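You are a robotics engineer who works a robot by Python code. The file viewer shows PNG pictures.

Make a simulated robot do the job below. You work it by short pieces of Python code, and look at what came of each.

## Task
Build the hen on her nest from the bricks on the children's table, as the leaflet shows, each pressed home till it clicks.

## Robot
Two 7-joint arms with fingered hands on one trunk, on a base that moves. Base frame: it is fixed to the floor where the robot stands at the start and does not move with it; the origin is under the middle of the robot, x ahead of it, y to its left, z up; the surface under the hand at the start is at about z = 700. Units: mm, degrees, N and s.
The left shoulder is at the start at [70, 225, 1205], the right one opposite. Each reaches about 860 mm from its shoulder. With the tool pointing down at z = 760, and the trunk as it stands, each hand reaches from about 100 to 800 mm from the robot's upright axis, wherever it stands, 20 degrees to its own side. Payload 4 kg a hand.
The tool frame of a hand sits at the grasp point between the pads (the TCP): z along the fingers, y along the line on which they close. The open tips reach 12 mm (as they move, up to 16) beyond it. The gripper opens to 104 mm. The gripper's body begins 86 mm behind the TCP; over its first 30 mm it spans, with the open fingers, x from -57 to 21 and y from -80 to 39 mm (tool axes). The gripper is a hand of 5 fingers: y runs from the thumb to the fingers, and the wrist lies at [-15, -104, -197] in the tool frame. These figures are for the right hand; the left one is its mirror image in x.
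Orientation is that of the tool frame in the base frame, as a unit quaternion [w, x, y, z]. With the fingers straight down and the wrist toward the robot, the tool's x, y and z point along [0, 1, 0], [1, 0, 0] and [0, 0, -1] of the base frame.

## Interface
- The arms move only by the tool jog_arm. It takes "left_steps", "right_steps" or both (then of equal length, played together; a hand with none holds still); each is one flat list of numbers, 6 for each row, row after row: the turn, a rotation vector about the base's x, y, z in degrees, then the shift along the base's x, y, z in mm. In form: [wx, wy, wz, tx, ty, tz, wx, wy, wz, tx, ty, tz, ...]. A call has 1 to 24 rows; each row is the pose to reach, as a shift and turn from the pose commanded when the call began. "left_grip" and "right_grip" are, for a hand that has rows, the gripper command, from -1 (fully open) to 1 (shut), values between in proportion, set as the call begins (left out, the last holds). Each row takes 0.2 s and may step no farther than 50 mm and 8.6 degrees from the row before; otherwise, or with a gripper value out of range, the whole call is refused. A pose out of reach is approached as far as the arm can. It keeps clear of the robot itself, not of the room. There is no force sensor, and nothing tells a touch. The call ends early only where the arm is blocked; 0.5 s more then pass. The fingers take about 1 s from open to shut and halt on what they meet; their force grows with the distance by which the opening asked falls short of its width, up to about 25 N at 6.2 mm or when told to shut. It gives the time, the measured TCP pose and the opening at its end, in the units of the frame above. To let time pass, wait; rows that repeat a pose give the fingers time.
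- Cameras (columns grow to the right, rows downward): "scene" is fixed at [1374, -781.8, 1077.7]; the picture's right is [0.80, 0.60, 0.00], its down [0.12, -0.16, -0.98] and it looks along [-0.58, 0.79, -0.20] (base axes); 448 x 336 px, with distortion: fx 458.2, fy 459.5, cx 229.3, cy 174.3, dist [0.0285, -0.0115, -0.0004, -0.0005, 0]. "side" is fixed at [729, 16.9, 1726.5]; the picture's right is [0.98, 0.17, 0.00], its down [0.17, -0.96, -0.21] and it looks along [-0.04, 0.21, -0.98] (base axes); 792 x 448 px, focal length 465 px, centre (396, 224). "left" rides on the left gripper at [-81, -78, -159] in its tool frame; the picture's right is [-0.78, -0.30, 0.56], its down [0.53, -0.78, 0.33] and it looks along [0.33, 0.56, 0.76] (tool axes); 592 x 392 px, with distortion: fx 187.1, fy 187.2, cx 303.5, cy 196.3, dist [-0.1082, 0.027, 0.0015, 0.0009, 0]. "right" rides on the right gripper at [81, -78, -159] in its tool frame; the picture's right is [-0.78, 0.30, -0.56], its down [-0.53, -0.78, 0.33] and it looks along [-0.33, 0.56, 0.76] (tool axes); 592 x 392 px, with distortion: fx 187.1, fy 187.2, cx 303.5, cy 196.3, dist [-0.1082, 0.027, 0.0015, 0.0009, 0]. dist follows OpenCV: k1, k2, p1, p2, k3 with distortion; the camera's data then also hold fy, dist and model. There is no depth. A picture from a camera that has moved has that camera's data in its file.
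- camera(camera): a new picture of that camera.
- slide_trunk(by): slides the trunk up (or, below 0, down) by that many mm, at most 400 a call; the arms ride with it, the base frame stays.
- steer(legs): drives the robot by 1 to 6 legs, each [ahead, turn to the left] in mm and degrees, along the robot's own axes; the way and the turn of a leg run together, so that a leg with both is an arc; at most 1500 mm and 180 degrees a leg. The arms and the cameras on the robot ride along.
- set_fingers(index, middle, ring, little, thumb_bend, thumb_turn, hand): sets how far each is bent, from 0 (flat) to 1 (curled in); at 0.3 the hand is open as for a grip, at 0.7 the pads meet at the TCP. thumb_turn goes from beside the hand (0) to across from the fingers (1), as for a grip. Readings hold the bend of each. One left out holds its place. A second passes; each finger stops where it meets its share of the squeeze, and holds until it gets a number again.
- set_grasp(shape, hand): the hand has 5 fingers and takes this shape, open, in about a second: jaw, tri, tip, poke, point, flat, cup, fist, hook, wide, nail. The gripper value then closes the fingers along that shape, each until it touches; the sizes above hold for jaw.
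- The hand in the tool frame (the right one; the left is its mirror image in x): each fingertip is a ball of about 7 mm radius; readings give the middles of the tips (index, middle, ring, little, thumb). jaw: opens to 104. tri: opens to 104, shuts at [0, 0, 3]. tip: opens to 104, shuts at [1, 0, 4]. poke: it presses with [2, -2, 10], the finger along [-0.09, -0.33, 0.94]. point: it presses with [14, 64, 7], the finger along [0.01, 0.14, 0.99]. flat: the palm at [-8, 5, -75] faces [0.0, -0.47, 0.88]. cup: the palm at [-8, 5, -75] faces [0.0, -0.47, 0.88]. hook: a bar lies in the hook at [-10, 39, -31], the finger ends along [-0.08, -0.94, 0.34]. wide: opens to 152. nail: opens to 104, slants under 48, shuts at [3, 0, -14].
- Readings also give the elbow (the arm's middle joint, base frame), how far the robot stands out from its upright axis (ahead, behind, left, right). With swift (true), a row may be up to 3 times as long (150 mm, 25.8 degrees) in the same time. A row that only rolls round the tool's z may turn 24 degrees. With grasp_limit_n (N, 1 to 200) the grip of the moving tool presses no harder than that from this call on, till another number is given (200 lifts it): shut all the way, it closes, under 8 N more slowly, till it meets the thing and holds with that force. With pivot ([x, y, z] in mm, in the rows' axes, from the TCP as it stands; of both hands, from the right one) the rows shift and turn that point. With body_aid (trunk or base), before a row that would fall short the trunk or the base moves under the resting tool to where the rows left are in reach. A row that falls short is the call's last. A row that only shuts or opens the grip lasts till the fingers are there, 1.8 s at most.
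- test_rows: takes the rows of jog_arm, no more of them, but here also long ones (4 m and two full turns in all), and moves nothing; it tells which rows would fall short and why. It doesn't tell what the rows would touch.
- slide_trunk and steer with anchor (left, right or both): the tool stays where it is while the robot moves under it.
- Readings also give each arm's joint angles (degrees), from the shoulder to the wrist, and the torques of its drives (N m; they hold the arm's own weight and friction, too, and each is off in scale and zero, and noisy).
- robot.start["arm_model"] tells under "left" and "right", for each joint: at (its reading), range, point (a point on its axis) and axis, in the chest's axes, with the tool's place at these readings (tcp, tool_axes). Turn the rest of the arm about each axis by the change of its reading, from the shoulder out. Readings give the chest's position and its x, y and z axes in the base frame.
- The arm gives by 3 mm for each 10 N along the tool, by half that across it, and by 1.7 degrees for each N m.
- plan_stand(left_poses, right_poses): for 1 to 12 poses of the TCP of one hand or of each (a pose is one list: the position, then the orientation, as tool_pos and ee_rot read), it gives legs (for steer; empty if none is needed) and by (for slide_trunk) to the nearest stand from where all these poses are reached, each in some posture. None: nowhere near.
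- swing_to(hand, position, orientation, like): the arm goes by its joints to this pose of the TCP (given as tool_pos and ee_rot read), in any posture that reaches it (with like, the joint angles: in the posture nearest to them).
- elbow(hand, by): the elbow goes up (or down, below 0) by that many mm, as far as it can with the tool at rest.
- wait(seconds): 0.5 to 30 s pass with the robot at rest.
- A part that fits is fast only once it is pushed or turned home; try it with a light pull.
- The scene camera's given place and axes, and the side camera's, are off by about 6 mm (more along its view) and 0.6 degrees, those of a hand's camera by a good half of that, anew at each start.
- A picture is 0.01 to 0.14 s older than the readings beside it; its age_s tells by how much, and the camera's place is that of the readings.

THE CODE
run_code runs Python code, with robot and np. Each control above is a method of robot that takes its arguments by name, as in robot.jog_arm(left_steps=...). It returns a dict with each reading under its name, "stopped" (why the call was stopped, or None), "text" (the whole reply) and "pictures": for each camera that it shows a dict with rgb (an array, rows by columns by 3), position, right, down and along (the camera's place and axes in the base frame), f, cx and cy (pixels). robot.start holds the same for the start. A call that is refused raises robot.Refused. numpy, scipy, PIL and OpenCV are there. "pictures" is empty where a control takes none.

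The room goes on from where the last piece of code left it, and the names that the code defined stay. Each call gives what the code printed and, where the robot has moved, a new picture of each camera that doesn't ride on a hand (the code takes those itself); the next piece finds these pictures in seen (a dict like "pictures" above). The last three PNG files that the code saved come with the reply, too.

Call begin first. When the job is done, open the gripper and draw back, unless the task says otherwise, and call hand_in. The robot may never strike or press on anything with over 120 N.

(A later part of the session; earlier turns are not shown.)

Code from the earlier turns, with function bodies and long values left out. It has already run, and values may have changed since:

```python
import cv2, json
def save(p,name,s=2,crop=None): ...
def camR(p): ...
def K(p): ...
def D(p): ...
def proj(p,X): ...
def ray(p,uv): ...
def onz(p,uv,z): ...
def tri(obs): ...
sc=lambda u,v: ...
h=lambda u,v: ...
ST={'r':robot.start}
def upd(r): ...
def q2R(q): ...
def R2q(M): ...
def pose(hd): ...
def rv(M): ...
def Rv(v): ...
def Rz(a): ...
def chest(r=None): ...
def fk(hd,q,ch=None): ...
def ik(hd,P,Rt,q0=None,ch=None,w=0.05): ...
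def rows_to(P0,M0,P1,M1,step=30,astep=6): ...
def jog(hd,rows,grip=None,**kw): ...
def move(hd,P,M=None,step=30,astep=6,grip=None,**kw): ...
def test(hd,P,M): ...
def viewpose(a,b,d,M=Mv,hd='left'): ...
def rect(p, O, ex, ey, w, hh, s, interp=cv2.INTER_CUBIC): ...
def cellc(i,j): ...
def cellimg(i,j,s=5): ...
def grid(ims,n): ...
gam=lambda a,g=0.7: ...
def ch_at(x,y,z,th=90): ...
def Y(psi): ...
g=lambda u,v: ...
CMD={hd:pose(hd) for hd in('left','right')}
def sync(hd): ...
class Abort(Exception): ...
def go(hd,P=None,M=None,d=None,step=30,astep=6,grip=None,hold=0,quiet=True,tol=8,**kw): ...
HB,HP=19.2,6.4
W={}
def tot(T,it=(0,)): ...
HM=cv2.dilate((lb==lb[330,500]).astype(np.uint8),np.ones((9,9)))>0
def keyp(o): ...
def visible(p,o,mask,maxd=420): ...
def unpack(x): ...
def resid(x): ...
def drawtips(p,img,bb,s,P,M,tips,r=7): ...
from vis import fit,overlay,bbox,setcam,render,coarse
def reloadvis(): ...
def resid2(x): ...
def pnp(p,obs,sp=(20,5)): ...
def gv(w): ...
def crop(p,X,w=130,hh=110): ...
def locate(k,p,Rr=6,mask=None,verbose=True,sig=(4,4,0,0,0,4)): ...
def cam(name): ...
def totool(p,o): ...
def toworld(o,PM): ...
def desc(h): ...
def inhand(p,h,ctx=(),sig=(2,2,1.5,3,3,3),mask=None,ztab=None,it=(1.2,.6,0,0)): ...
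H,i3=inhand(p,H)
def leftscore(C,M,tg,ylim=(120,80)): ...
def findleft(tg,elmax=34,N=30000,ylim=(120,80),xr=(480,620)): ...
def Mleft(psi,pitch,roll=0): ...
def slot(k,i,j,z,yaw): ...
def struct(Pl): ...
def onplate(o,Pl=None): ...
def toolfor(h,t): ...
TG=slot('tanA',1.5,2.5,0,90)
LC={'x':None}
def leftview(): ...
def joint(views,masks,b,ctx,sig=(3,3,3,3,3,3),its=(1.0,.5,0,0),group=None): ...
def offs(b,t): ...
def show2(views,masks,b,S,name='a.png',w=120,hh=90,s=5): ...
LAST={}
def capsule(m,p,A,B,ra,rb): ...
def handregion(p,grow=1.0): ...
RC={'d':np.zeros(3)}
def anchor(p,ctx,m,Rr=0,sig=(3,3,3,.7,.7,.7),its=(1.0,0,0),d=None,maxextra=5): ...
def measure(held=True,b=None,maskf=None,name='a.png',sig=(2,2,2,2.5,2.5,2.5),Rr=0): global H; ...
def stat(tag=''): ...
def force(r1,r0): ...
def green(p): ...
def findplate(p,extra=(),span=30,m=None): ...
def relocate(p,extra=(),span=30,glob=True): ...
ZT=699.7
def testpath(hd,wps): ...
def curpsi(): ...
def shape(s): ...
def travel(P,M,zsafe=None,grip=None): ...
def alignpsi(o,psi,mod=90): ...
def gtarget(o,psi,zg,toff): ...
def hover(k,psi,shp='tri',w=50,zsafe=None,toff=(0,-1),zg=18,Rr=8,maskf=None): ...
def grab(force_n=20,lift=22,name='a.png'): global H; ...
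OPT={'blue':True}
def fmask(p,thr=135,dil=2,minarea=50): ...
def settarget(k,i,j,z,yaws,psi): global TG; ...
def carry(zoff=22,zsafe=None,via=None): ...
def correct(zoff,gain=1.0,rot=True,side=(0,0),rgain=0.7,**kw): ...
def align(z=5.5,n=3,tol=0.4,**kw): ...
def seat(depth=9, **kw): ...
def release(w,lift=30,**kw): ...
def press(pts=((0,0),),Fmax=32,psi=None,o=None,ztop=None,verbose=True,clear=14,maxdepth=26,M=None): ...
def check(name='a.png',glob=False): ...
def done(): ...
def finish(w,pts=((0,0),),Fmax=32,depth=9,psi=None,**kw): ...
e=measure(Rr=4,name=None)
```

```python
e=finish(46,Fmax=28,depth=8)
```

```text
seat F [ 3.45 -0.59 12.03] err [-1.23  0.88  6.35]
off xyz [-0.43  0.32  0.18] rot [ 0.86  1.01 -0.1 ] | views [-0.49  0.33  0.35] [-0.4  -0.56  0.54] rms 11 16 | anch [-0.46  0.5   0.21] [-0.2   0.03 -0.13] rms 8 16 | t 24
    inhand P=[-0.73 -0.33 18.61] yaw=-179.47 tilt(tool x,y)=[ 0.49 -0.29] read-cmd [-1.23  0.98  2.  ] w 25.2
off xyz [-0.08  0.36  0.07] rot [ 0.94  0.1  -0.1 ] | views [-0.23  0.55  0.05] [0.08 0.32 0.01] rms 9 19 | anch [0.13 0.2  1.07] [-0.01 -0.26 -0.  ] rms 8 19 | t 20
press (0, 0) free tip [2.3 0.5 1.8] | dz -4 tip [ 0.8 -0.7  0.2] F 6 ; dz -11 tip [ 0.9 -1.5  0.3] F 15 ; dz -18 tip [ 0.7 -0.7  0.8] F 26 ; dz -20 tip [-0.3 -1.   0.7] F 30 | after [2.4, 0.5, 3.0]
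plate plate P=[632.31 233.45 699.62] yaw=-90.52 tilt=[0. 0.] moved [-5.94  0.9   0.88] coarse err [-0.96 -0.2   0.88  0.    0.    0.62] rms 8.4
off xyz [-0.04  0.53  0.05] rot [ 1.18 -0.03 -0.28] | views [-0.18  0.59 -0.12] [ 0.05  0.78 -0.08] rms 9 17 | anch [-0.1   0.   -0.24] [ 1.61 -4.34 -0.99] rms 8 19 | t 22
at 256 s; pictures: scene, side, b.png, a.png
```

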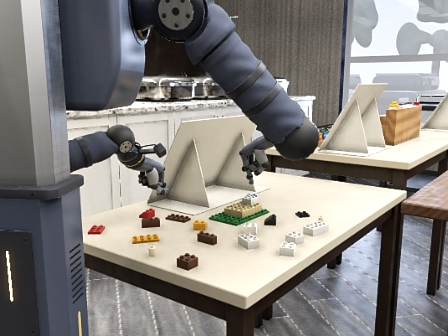

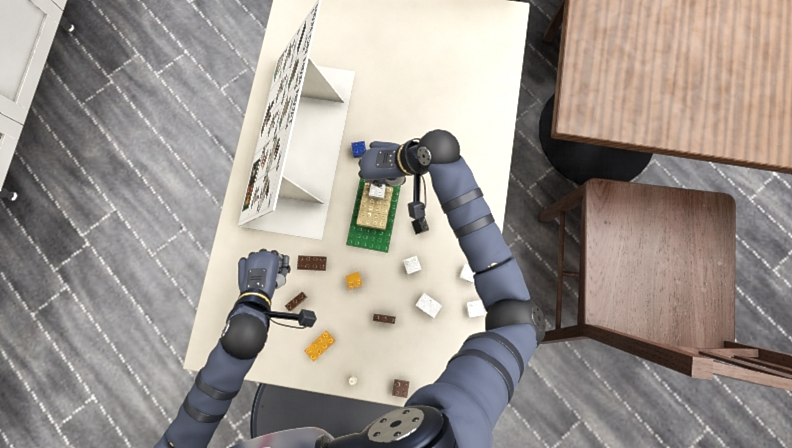

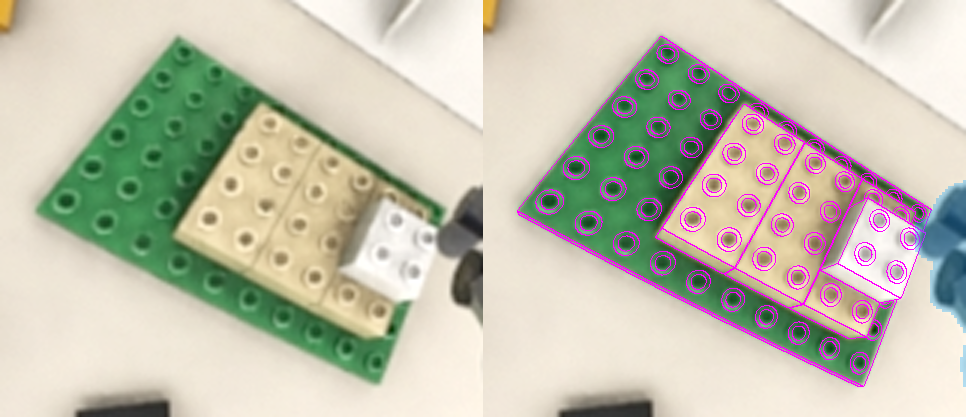

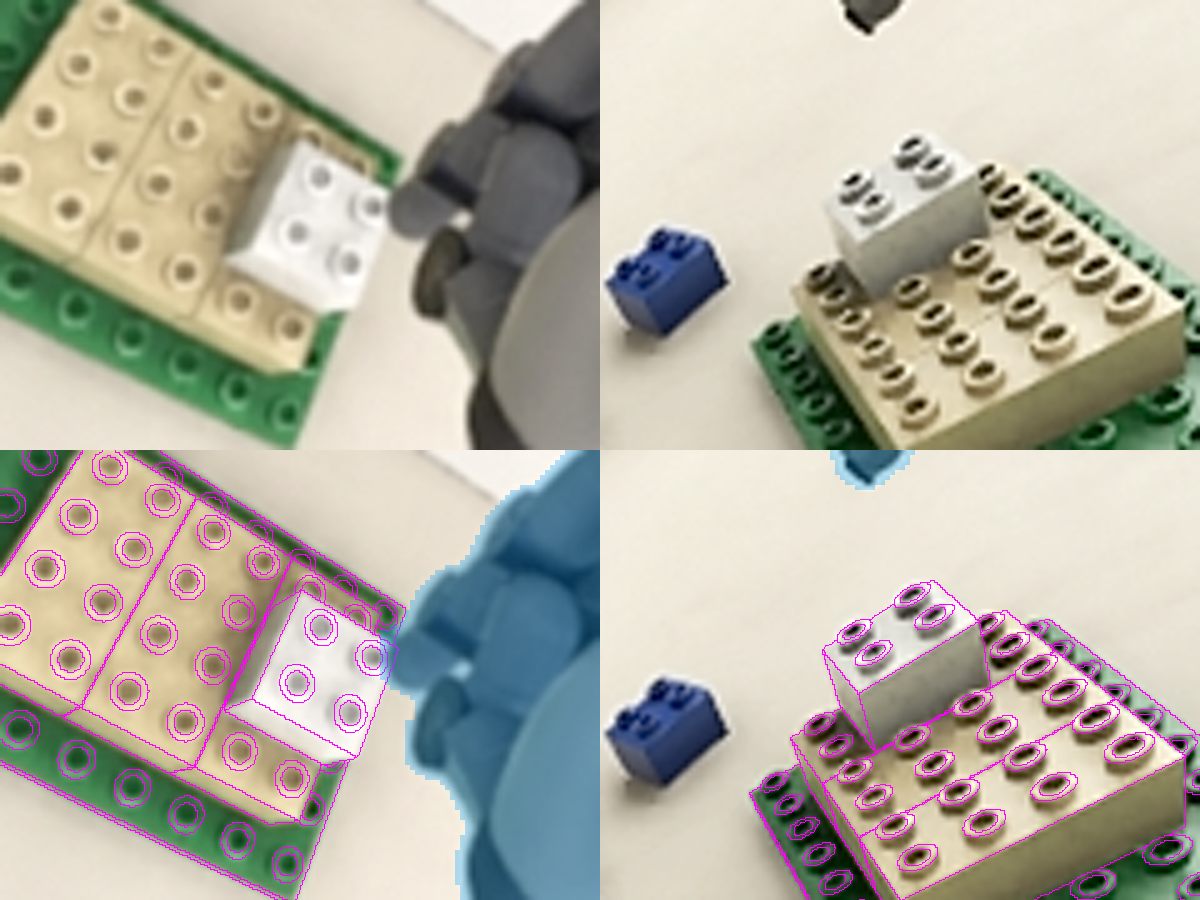

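```python
done()
hover('w24',168,w=50); grab(name='b.png')
settarget('w24',4.5,2.5,HB,[0,180],180); carry(zoff=27); e=measure(Rr=4,name=None)
assert np.abs(e[:2]).max()<4
r=correct(25,side=(0,-2.5)); r=go('right',d=[0,0,-17.5],step=5); e=measure(name=None)
print(align())
```

```text
['tanA', 'tanB', 'tanC', 'w22a']
locate w24 P=[871.4  236.54 699.7 ] yaw=78.29 tilt=[0. 0.] moved [1.4  1.54 0.  ] 0.49 rms 7.6
locate w24 P=[871.08 236.38 699.7 ] yaw=78.49 tilt=[0. 0.] moved [-0.32 -0.16  0.  ] 0.2 rms 7.3
inhand P=[-0.01 -2.01 40.35] yaw=179.70 tilt(tool x,y)=[0.06 0.05] [-22.2, 45.5, 24.0, 85.4, 86.1, -71.1, -76.8]
locate w24 P=[870.88 236.65 699.7 ] yaw=78.35 tilt=[0. 0.] moved [-0.2   0.27  0.  ] -0.13 rms 9.3
before inhand P=[ 0.07 -1.29 18.54] yaw=-179.70 tilt(tool x,y)=[-0.05  0.06]
w 24.8 [ 8.2 19.7  3.8] [-9.4 19.6  3.7] [  0.9 -21.2   3.3]
inhand P=[-0.02 -0.54 17.68] yaw=-178.41 tilt(tool x,y)=[0.18 0.24] rms 7.2 sd [0.12 0.16 0.22 0.28 0.37 0.19]
target w24 P=[ 0.   0.  25.6] yaw=180.00 tilt=[0. 0.] (np.float64(1.0768531755616255), 180)
[5.2, 40.2, -8.3, 96.9, 70.1, -71.5, -53.9] [926.6, 7.0, 954.9]
off xyz [-1.17  0.4  26.41] rot [0.85 0.09 0.75] | views [-0.72 -0.19 27.2 ] [-1.21  0.64 26.34] rms 10 19 | anch [ 1.06  0.77 -1.07] [ 0.09 -0.46  0.23] rms 8 17 | t 16
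    inhand P=[-0.93 -0.18 18.86] yaw=-179.13 tilt(tool x,y)=[0.44 0.62] read-cmd [-0.04  0.62 -0.46] w 24.5
off xyz [-0.28 -3.27  7.73] rot [0.13 0.05 0.01] | views [ 0.16 -3.7   8.72] [-0.2  -3.07  7.57] rms 9 20 | anch [ 0.8   0.33 -1.55] [-0.06 -0.07  0.17] rms 8 17 | t 19
    inhand P=[-0.68 -0.41 18.6 ] yaw=-178.92 tilt(tool x,y)=[0.49 0.48] read-cmd [-0.28 -0.57 -1.16] w 24.5
off xyz [0.47 0.39 5.18] rot [0.27 0.12 0.01] | views [0.9  0.08 6.03] [0.47 0.39 5.16] rms 9 18 | anch [ 0.89 -0.06 -0.29] [-0.02  0.01  0.02] rms 6 15 | t 14
    inhand P=[-0.85 -0.37 18.79] yaw=-178.88 tilt(tool x,y)=[0.62 0.51] read-cmd [ 0.35 -0.93  0.77] w 24.5
off xyz [0.26 0.11 5.43] rot [ 0.23  0.02 -0.01] | views [ 0.63 -0.16  6.2 ] [0.27 0.22 5.33] rms 8 19 | anch [ 1.04 -0.18 -0.09] [-0.01  0.02 -0.01] rms 7 16 | t 13
    inhand P=[-0.68 -0.49 18.61] yaw=-178.90 tilt(tool x,y)=[0.54 0.58] read-cmd [ 0.62 -0.82  0.76] w 24.5
True
at 271 s; pictures: scene, side, b.png, a.png
```

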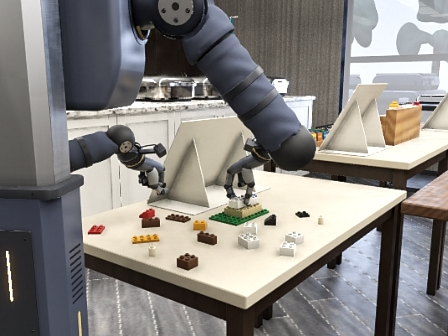

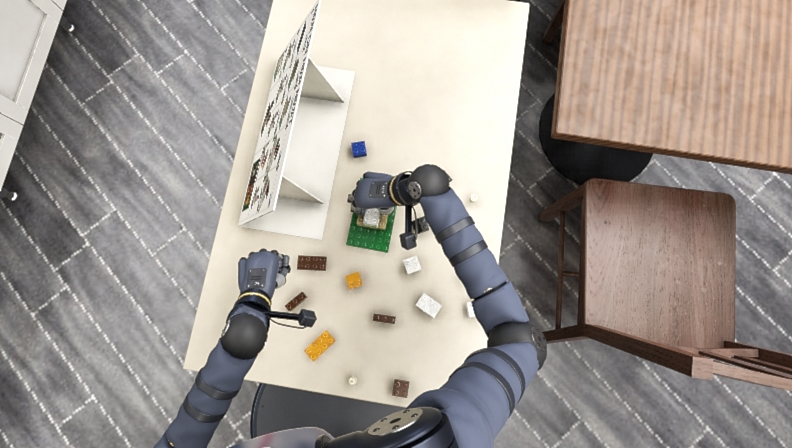

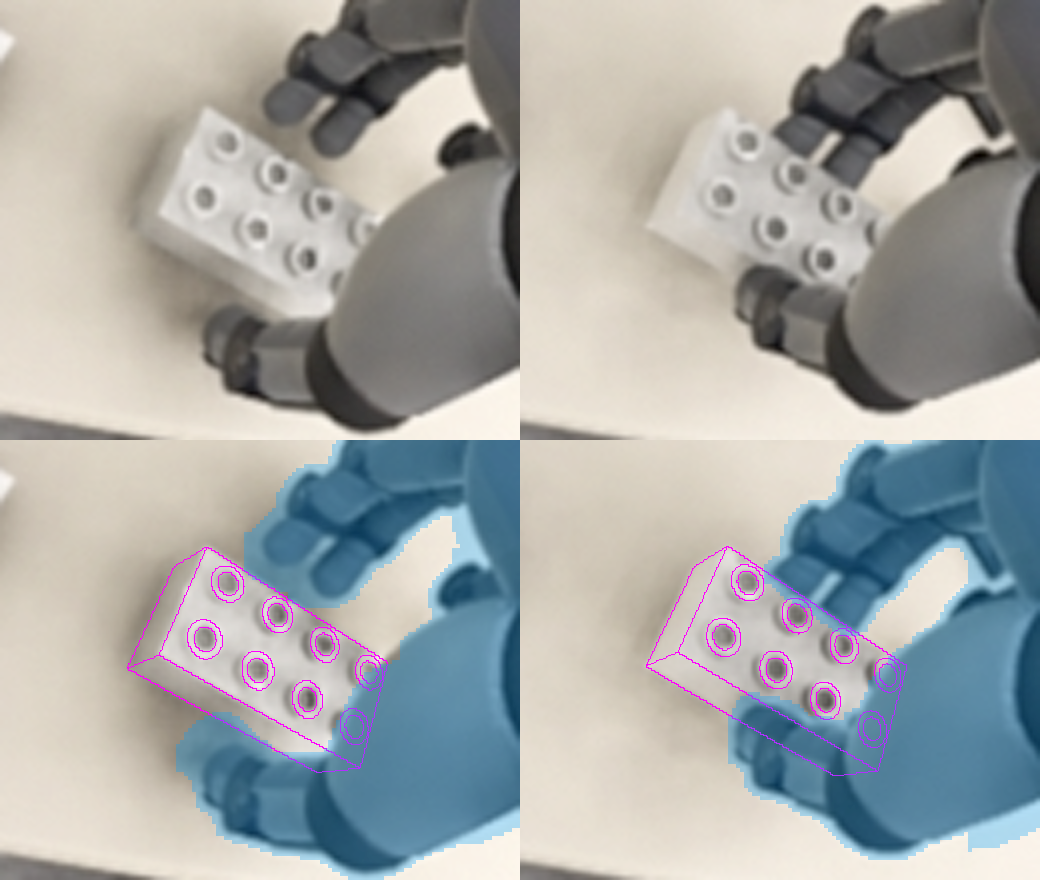

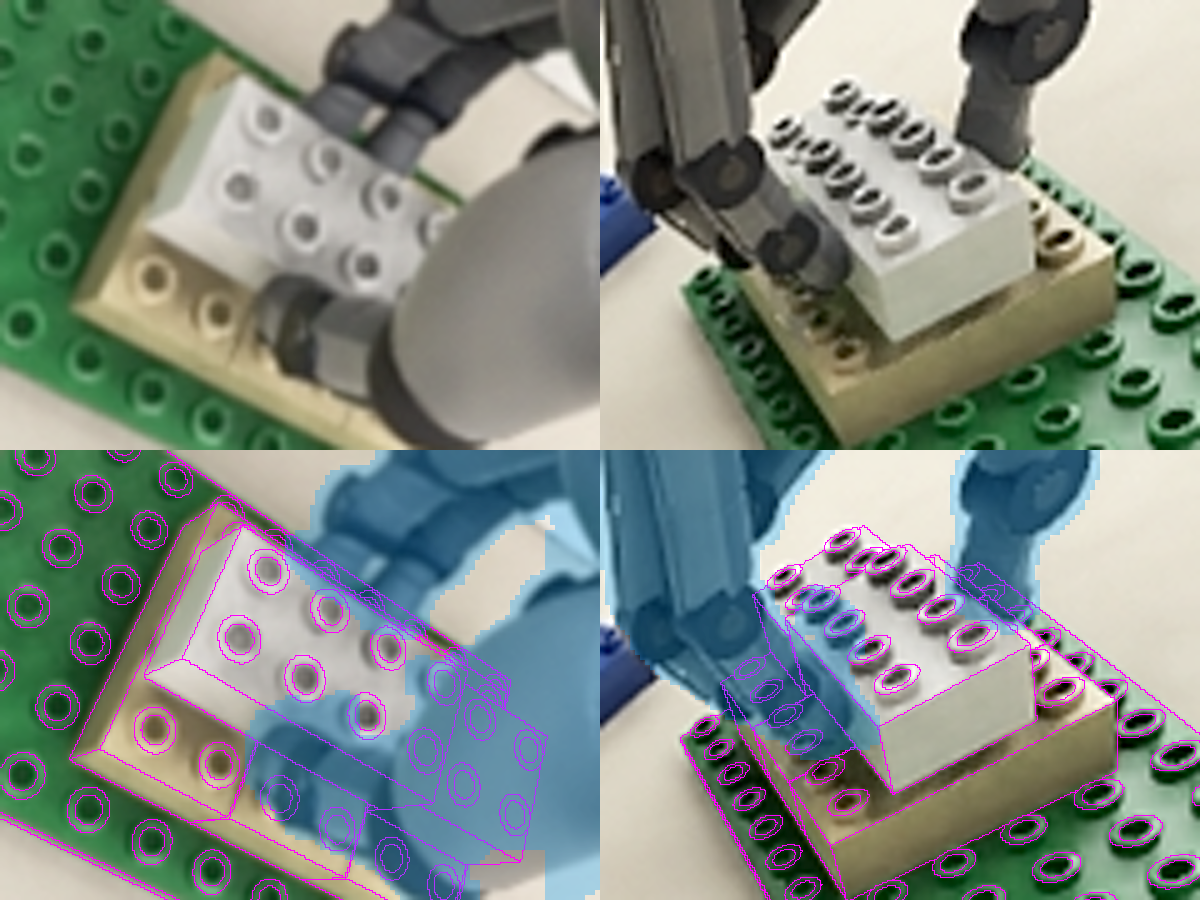

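```python
def reloc(extra=True):
    old=W['plate']; keep=LC['x']; img=relocate(cam('right'),[TG] if extra else []); 
    if keep is not None and np.linalg.norm(W['plate'].P-old.P)<1.5: LC['x']=keep
    return img
def finish(w,pts=((0,0),),Fmax=30,depth=9,psi=None,**kw):
    e=seat(depth,name=None,**kw)
    if not(np.abs(e[:2]).max()<0.9 and e[2]<3.3): show2(LAST['views'],LAST['ms'],LAST['b'],struct(W['plate'])); raise Abort('not seated')
    e=release(w,name=None,**kw)
    if not(np.abs(e[:2]).max()<0.9 and e[2]<3.3): show2(LAST['views'],LAST['ms'],LAST['b'],struct(W['plate'])); raise Abort('moved on release')
    for pt in pts: press([pt],Fmax,psi); img=reloc()
    LC['x']=None
    return measure(held=False,b=onplate(TG).at(P=onplate(TG).P+[0,0,.5]),**kw)
e=finish(46,pts=((16,0),(-16,0)))
```

```text
seat F [ 4.   -2.76 17.08] err [-0.38 -0.42 10.19]
off xyz [-0.22 -0.05  2.16] rot [-1.14 -0.01  0.09] | views [ 0.16 -0.6   3.25] [-0.19 -0.18  2.18] rms 11 19 | anch [ 0.66  0.45 -1.02] [-0.23  0.11 -0.14] rms 8 17 | t 13
    inhand P=[-0.42 -0.98 18.16] yaw=-178.87 tilt(tool x,y)=[-0.89  0.66] read-cmd [-0.88 -0.22  1.9 ] w 25.7
off xyz [-0.1   0.07  2.08] rot [-1.04 -0.16 -0.13] | views [-0.21  0.25  1.9 ] [-0.09  0.05  2.09] rms 9 22 | anch [ 0.44  0.12 -1.12] [-0.06 -0.07  0.04] rms 8 17 | t 13
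press (16, 0) free tip [2.2 1.2 3.3] | dz -4 tip [-0.9  0.   3.1] F 10 ; dz -11 tip [2.  0.1 2.6] F 21 ; dz -16 tip [-0.7  0.6  2.9] F 27 ; dz -18 tip [-0.2 -1.3  2.3] F 30 | after [1.4, 1.3, 3.0]
plate plate P=[628.77 235.03 699.55] yaw=-90.65 tilt=[0. 0.] moved [-3.55  1.58 -0.07] coarse err [-0.55  0.55 -0.07  0.    0.   -0.14] rms 7.9
press (-16, 0) free tip [1.4 1.3 3. ] | dz -4 tip [ 1.   1.5 -0.2] F 8 ; dz -11 tip [-0.5 -0.5  0.3] F 18 ; dz -17 tip [0.6 0.8 1.6] F 30 | after [1.9, 0.8, 2.1]
plate plate P=[622.86 235.41 698.06] yaw=-90.82 tilt=[0. 0.] moved [-5.91  0.38 -1.49] coarse err [-0.89  1.33 -1.49  0.    0.   -0.17] rms 7.8
off xyz [-0.    0.13 -0.16] rot [ 0.11 -0.14  0.06] | views [-0.07 -0.02 -0.01] [ 0.02  0.03 -0.08] rms 8 23 | anch [ 0.01 -0.14 -0.02] [ 0.81 -4.25  0.68] rms 9 20 | t 21
at 303 s; pictures: scene, side, a.png
```

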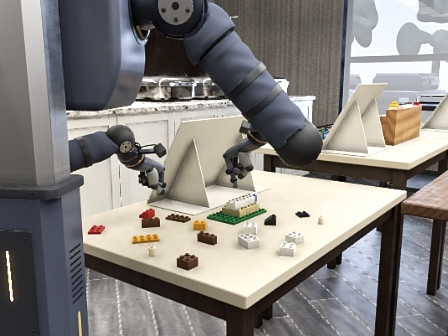

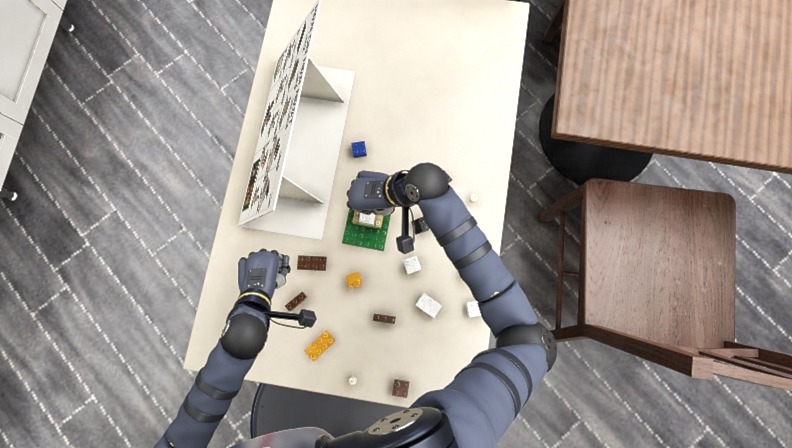

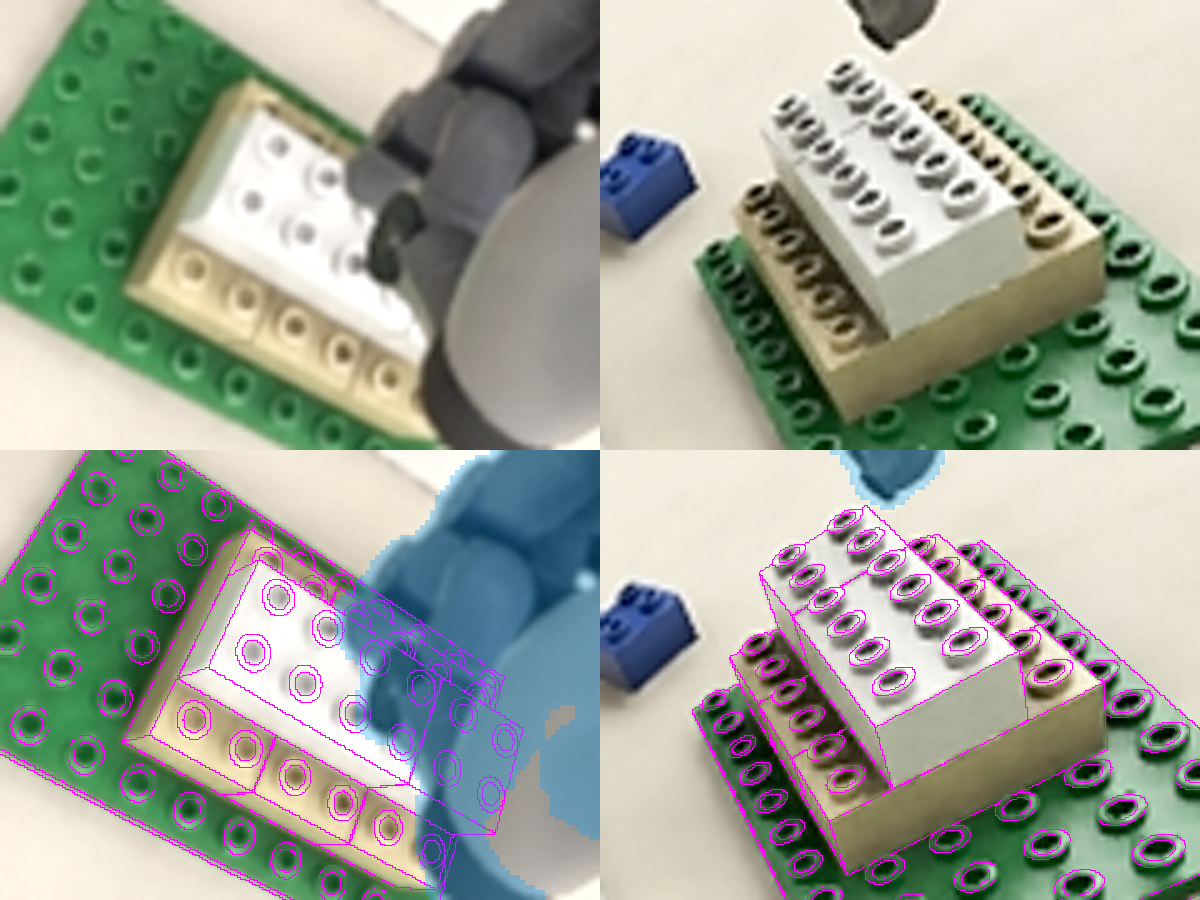

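```python
done()
def drag(o,pt,d,psi=180,dz=-1):
    t=onplate(o); M=Y(psi); top=t.w([pt[0],pt[1],t.H])+RC['d']; Pp=top-M@np.array([2.1,0.8,10.6])
    go('right',Pp+[0,0,20],M); go('right',Pp+[0,0,7],M,step=6); go('right',Pp+[0,0,dz],M,step=2)
    go('right',Pp+[d[0],d[1],dz],M,step=2,tol=12); go('right',d=[0,0,9],step=1); go('right',d=[0,0,30],step=10)
    W['plate']=W['plate'].at(P=W['plate'].P+[d[0]*0.9,d[1]*0.9,0])
drag(TG,(0,0),(22,-22)); save(reloc(False),'b.png',1)
```

```text
['tanA', 'tanB', 'tanC', 'w22a', 'w24']
plate plate P=[642.99 214.47 699.39] yaw=-90.14 tilt=[0. 0.] moved [ 0.33 -1.14  1.32] coarse err [-0.65 -0.13  1.32  0.    0.    0.68] rms 7.7
at 312 s; pictures: scene, side, b.png
```

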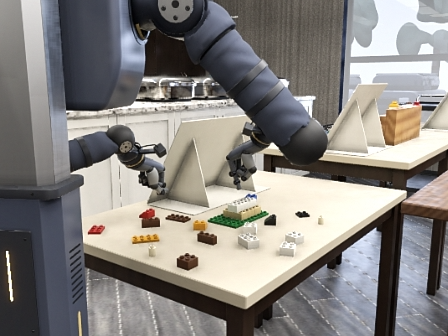

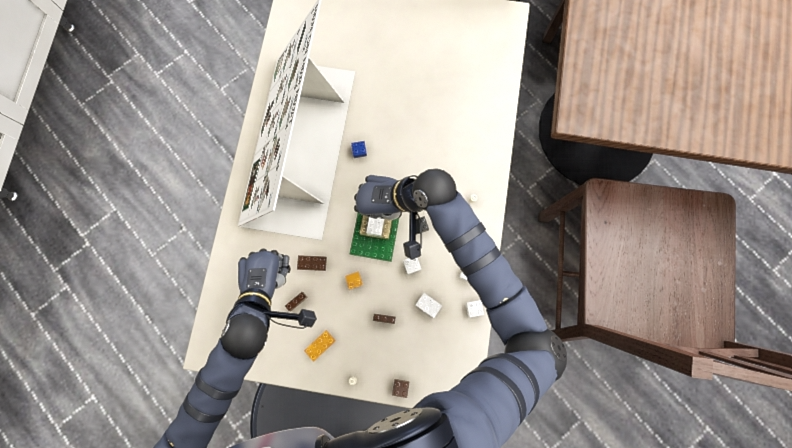

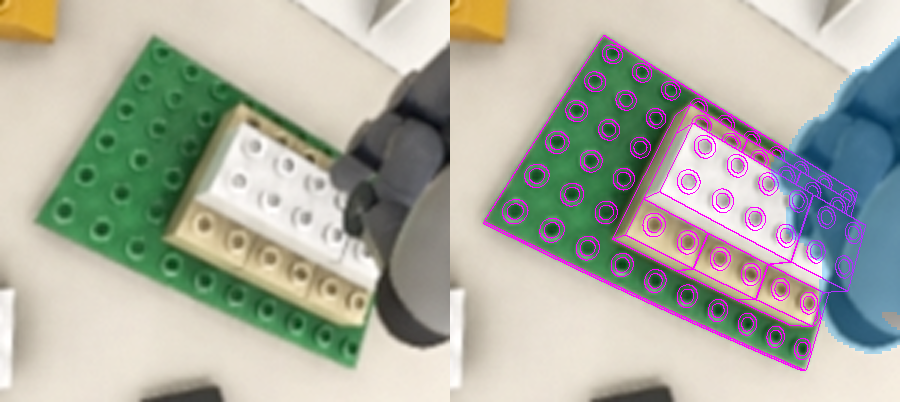

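```python
def fmask(p,thr=135,dil=2,minarea=50):
    a=cv2.GaussianBlur(p['rgb'].astype(np.float32),(0,0),0.6); mx=a.max(2); mn=a.min(2); reg=handregion(p)
    m=(mx<thr)&(mx-mn<0.22*mx+7)&(a[...,0]-a[...,1]<0.05*mx+5)
    if OPT['blue']: m|=(mx<205)&(a[...,0]-a[...,2]<9)&(abs(a[...,1]-a[...,0])<8)
    m=cv2.morphologyEx((m&reg).astype(np.uint8),cv2.MORPH_OPEN,np.ones((3,3)))
    n,lb,st,_=cv2.connectedComponentsWithStats(m); m=np.isin(lb,[i for i in range(1,n) if st[i,4]>=minarea]).astype(np.uint8)
    m=cv2.morphologyEx(m,cv2.MORPH_CLOSE,np.ones((5,5)))
    m=cv2.dilate(m,cv2.getStructuringElement(cv2.MORPH_ELLIPSE,(2*dil+1,2*dil+1)))>0; m[:4]=True
    if p['name']=='right': m[:,345:]|=HM[:,345:]
    return m
hover('b13a',182,shp='tip',w=64,toff=(-2.0,-1),zg=18.5); print(ST['r']['right_fingertips'])
```

```text
locate b13a P=[699.2    9.87 699.7 ] yaw=1.98 tilt=[0. 0.] moved [ 0.92 -0.09  0.  ] -0.23 rms 6.6
locate b13a P=[698.93  10.86 699.7 ] yaw=1.89 tilt=[0. 0.] moved [-0.28  0.99  0.  ] -0.1 rms 6.3
inhand P=[-2.3  -1.04 40.63] yaw=-89.82 tilt(tool x,y)=[-0.11 -0.  ] [-44.0, 37.4, 4.5, 128.5, 59.2, -55.5, -54.1]
[[-0.4, 39.6, 3.6], [-8.9, -4.0, -47.4], [-24.9, -6.7, -54.9], [-36.3, -9.2, -60.8], [-0.2, -39.7, 2.8]]
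at 316 s; pictures: scene, side, a.png
```

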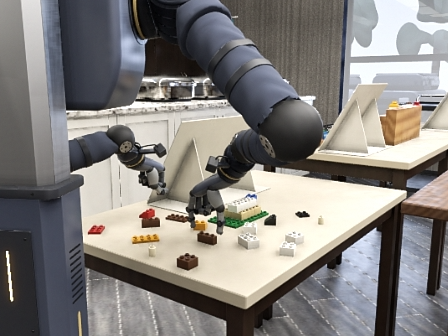

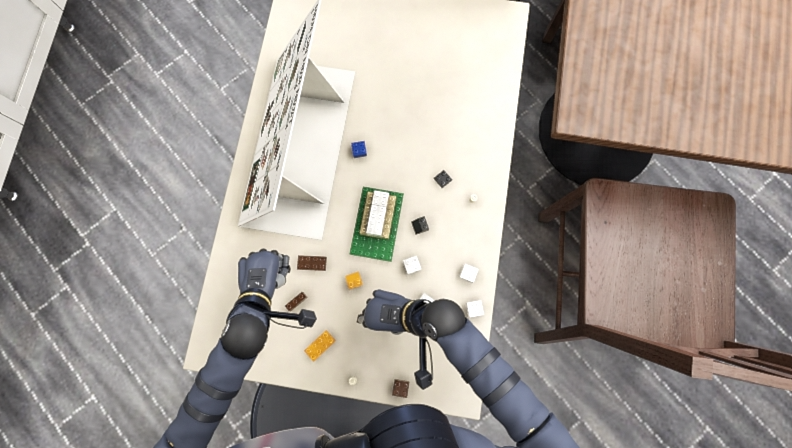

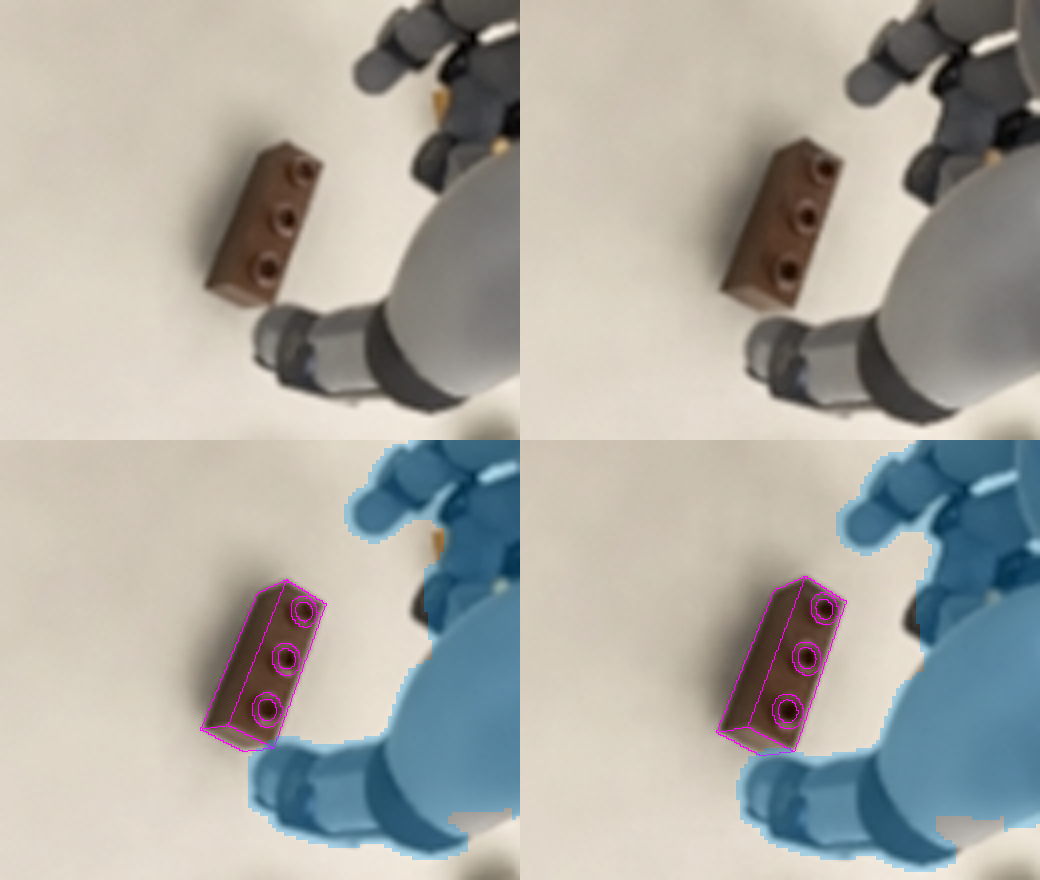

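```python
grab(force_n=15,name='b.png')
settarget('b13a',3,1,HB,[0,180],90); carry(zoff=27,via=((690,130),140)); e=measure(Rr=4)
```

```text
locate b13a P=[699.55  10.88 699.7 ] yaw=1.96 tilt=[0. 0.] moved [0.62 0.02 0.  ] 0.07 rms 5.4
before inhand P=[-2.11 -0.82 18.5 ] yaw=-89.92 tilt(tool x,y)=[-0.11 -0.  ]
w 39.4 [ 0.5 25.5  4.7] [ -9.7  -1.7 -59.1] [ -0.7 -31.1   3.5]
inhand P=[-2.87 -1.2  20.51] yaw=-91.22 tilt(tool x,y)=[ 1.6  -0.23] rms 5.6 sd [0.24 0.2  0.38 0.38 0.47 0.26]
target b13a P=[-24.  -24.   25.6] yaw=0.00 tilt=[0. 0.] (np.float64(1.6018457380290945), 0)
[-2.0, 11.3, -4.7, 113.9, -10.7, -81.1, 38.9] [821.3, -95.6, 881.5]
off xyz [-1.88  0.19 26.09] rot [ 0.36  1.25 -0.61] | views [-1.21  0.77 24.63] [-1.89  0.74 26.65] rms 9 20 | anch [ 1.22 -0.04  0.19] [ 1.18 -4.41 -0.74] rms 11 18 | t 21
    inhand P=[-2.47 -1.02 21.72] yaw=-90.76 tilt(tool x,y)=[-0.21 -0.61] read-cmd [0.21 0.14 0.64] w 39.7
at 327 s; pictures: scene, side, b.png, a.png
```

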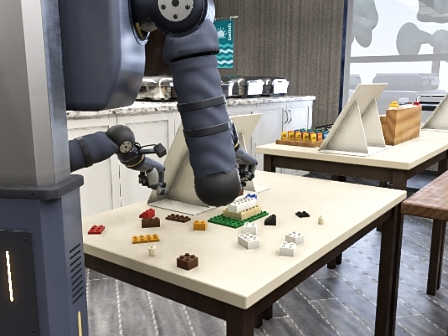

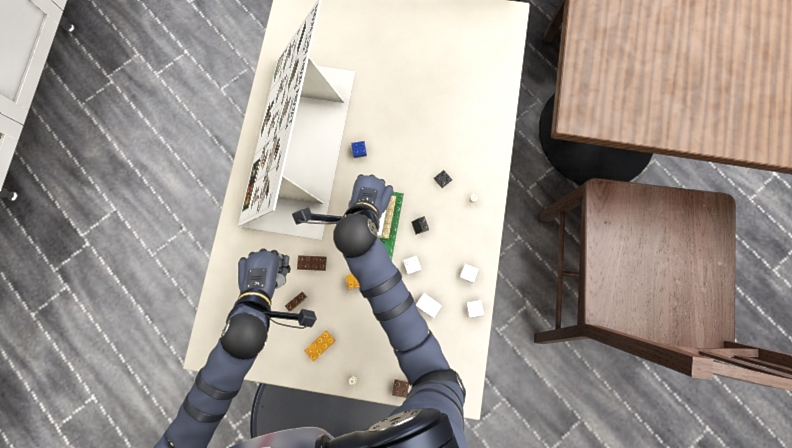

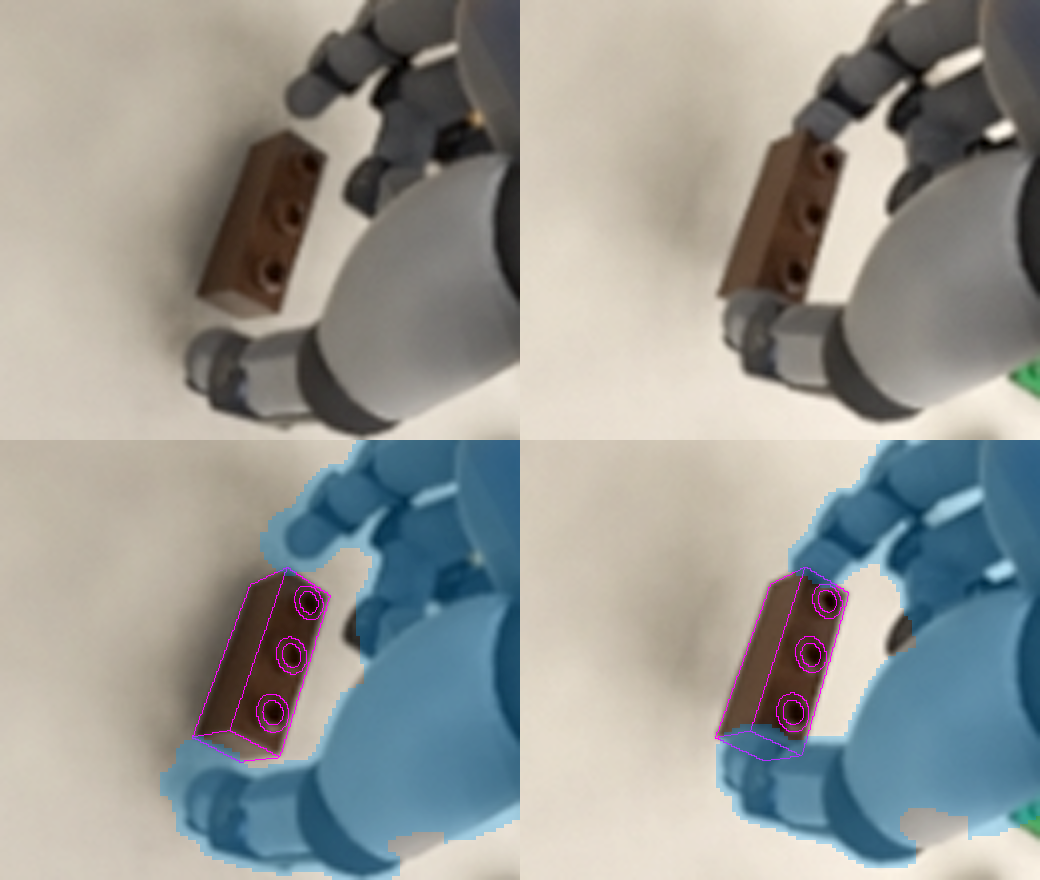

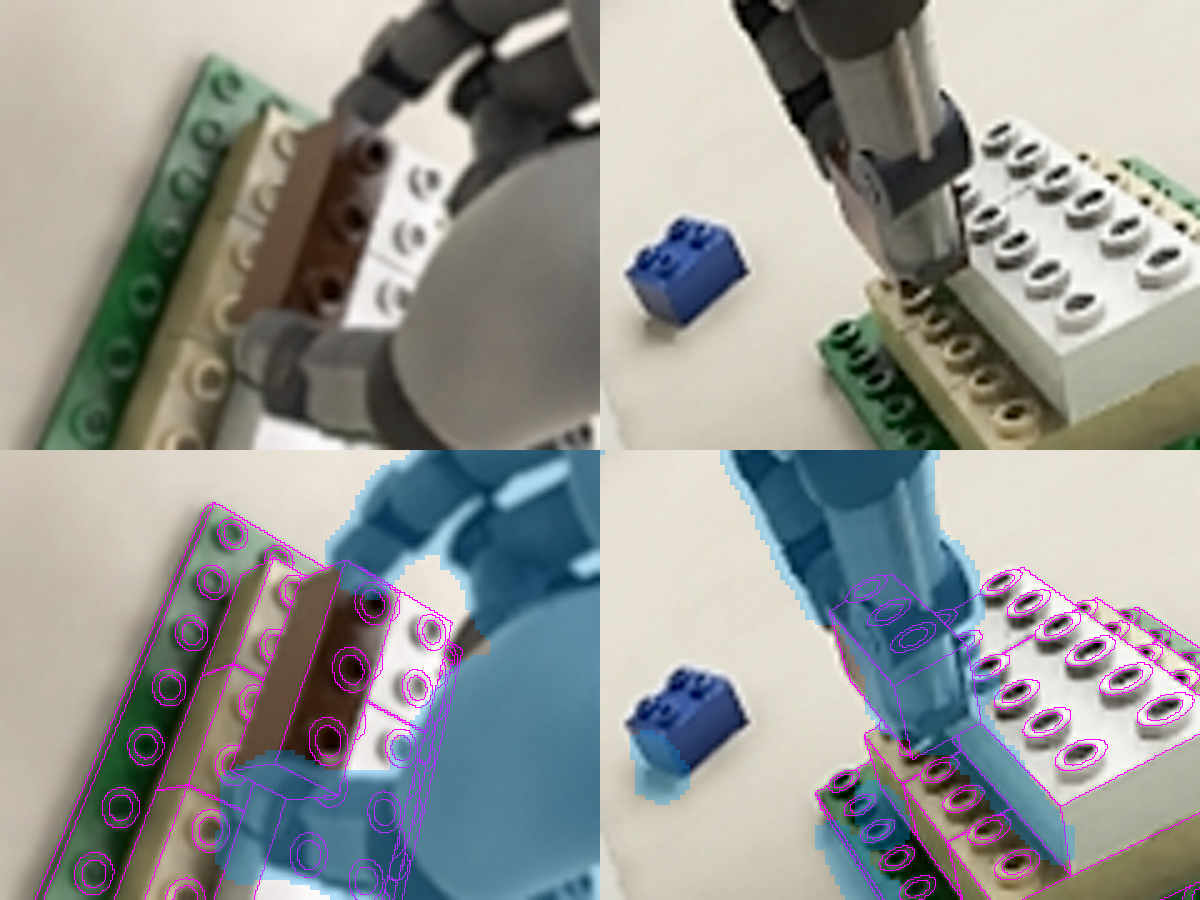

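```python
P1,M1=CMD['right']
r=go('right',P1+[10,-20,12],Y(170)); e=measure(name='b.png',sig=(2,2,2,3,3,3)); e=measure(name=None,sig=(1,1,1,2,2,2))
r=go('right',P1+[0,0,5],M1)
def measure1(name='a.png',sig=(1,1,0.1,0.7,0.7,1),maskf=None,held=True,b=None,upd=True):
    global H
    pr=cam('right'); pl=leftview(); mf=maskf or fmask; ms=[mf(pr),mf(pl)]
    b=toworld(H,pr['tool']); qr,f1=anchor(pr,[b],ms[0],d=RC['d'],its=(1.5,.8,0),maxextra=4); RC['d']=f1['x'][:3].copy()
    b0=toworld(H,qr['tool']); S=struct(W['plate']); t=onplate(TG)
    f=fit(qr,[b0],ctx=S,sig=sig,mask=ms[0],iters=(.8,0,0),c=b0.w([0,0,b0.H]),ztab=ZT); b=f['objs'][0]; e=offs(b,t)
    print('off1 xyz %s rot %s | by H alone %s | rms %.0f anch %s rms %.0f'%(e[:3],e[3:],offs(b0,t),f['rms'],f1['x'][:3],f1['rms']),'read-cmd',pose('right')[0]-CMD['right'][0])
    LAST.update(b=b,views=[qr,pl],ms=ms,e=e)
    if name: show2([qr,pl],ms,b,S,name)
    return e
e=measure1()
```

```text
off xyz [  8.6  -17.19  41.52] rot [-0.44 -0.6  80.37] | views [  8.42 -16.81  40.75] [  9.16 -16.13  40.83] rms 8 18 | anch [ 0.95 -0.39 -0.92] [ 0.05 -0.12  0.07] rms 9 20 | t 20
    inhand P=[-2.19 -1.84 20.13] yaw=-90.30 tilt(tool x,y)=[-0.34  0.5 ] read-cmd [-0.49 -0.86  1.34] w 39.7
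off xyz [  8.64 -17.19  41.49] rot [-0.49 -0.69 80.3 ] | views [  8.59 -16.98  41.04] [  8.99 -16.47  41.03] rms 8 19 | anch [ 0.95 -0.39 -0.95] [-0.   -0.04  0.03] rms 9 19 | t 13
    inhand P=[-2.2  -1.84 20.21] yaw=-90.23 tilt(tool x,y)=[-0.31  0.62] read-cmd [-0.49 -0.86  1.34] w 39.7
off1 xyz [-3.06 -0.84 32.65] rot [-1.27  2.18 -1.39] | by H alone [-2.64 -0.59 32.67 -0.79  1.94 -1.07] | rms 11 anch [0.56 0.31 0.6 ] rms 12 read-cmd [-1.19  0.24  1.14]
at 333 s; pictures: scene, side, b.png, a.png
```

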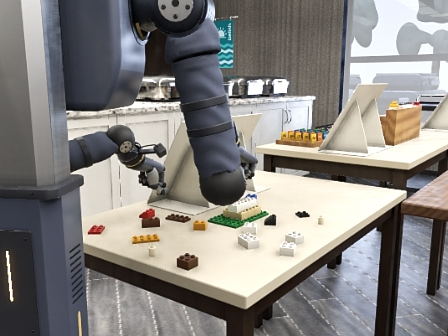

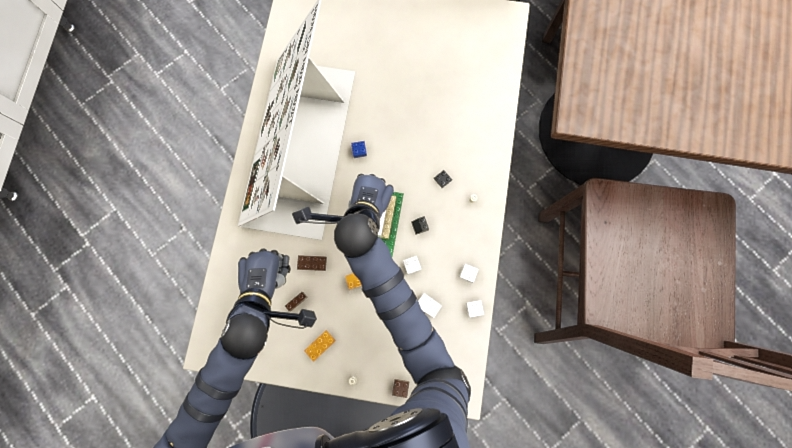

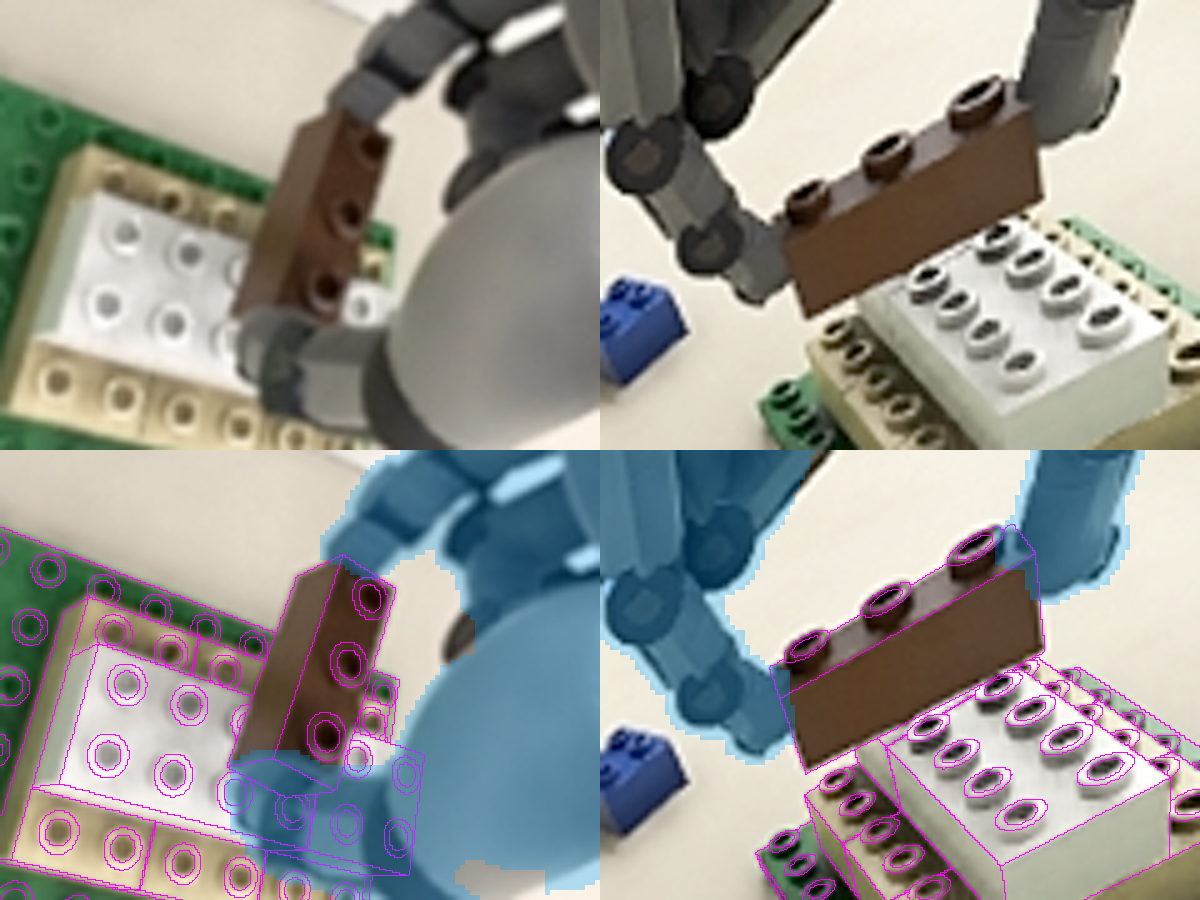

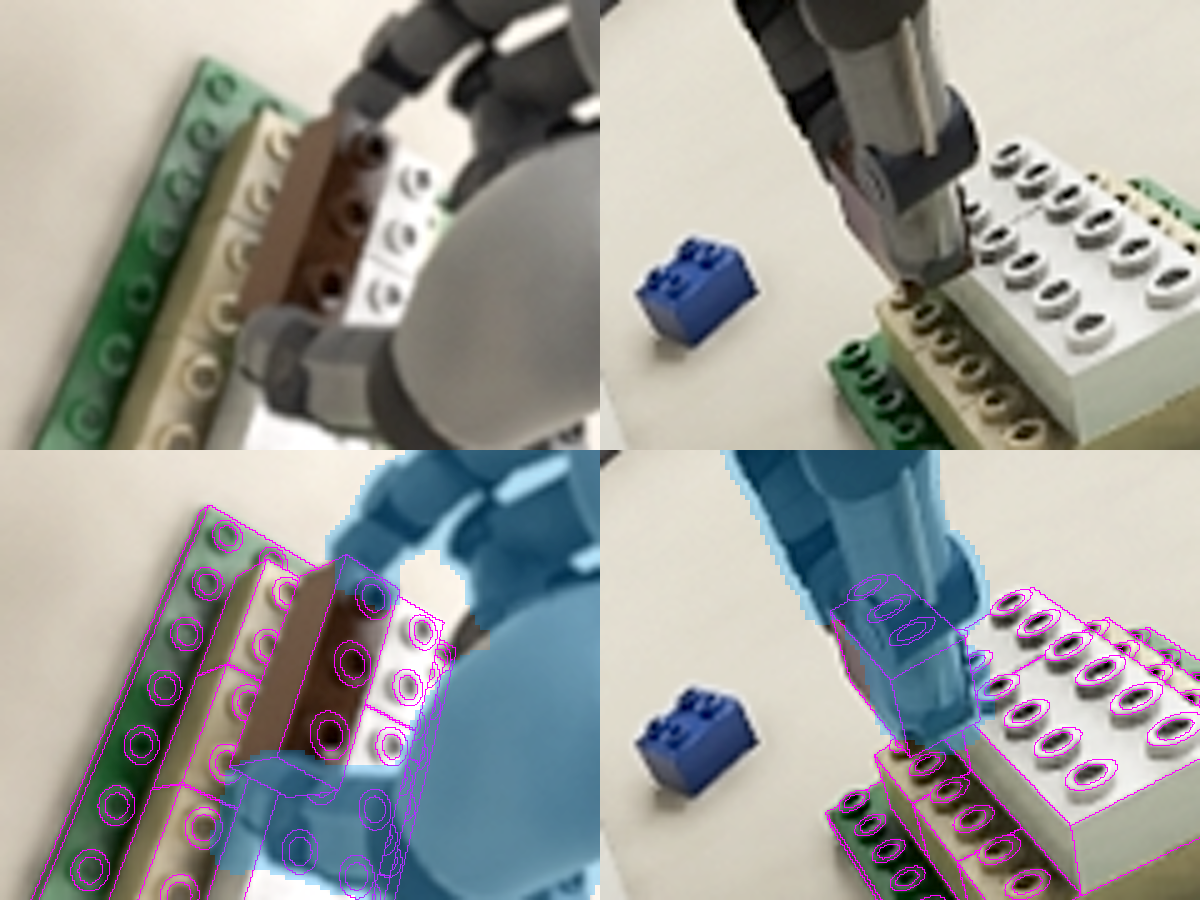

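```python
def align(z=5.5,n=3,tol=0.4,mfun=None,**kw):
    for i in range(n):
        e=LAST['e']; correct(z,gain=1.0 if np.abs(e[:2]).max()>1.2 else 0.8,rot=np.abs(e[3:]).max()>0.6); e=(mfun or measure)(**kw)
        if np.abs(e[:2]).max()<tol and np.abs(e[3:5]).max()<1.3 and abs(e[5])<0.8: return True
    return False
r=correct(26,side=(-2.5,0),rgain=0.9); r=go('right',d=[0,0,-18.5],step=4); e=measure1(name='b.png')
print(align(mfun=measure1))
```

```text
off1 xyz [-2.18  0.44  8.15] rot [0.07 0.43 0.48] | by H alone [-1.69  0.42  8.14  0.25 -0.26  0.22] | rms 14 anch [ 0.65  0.45 -0.88] rms 14 read-cmd [-0.92  0.74  0.  ]
off1 xyz [-0.47 -0.98  4.99] rot [-0.29  0.53  1.28] | by H alone [ 0.19 -0.7   4.99  0.36 -0.24  0.25] | rms 12 anch [ 0.85  0.53 -0.07] rms 13 read-cmd [-0.8   0.18  0.65]
off1 xyz [0.48 1.05 5.39] rot [ 0.62 -0.15 -0.54] | by H alone [ 0.8   0.91  5.41  0.52 -0.58 -0.79] | rms 12 anch [ 1.02  0.3  -0.52] rms 14 read-cmd [-0.57  0.84 -0.35]
off1 xyz [-0.4  -0.66  5.57] rot [-0.41  0.16  0.41] | by H alone [ 0.09 -0.62  5.57 -0.08 -0.52 -0.22] | rms 13 anch [ 1.09  0.45 -0.24] rms 13 read-cmd [-0.42  0.34 -0.15]
False
at 337 s; pictures: scene, side, b.png, a.png
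```

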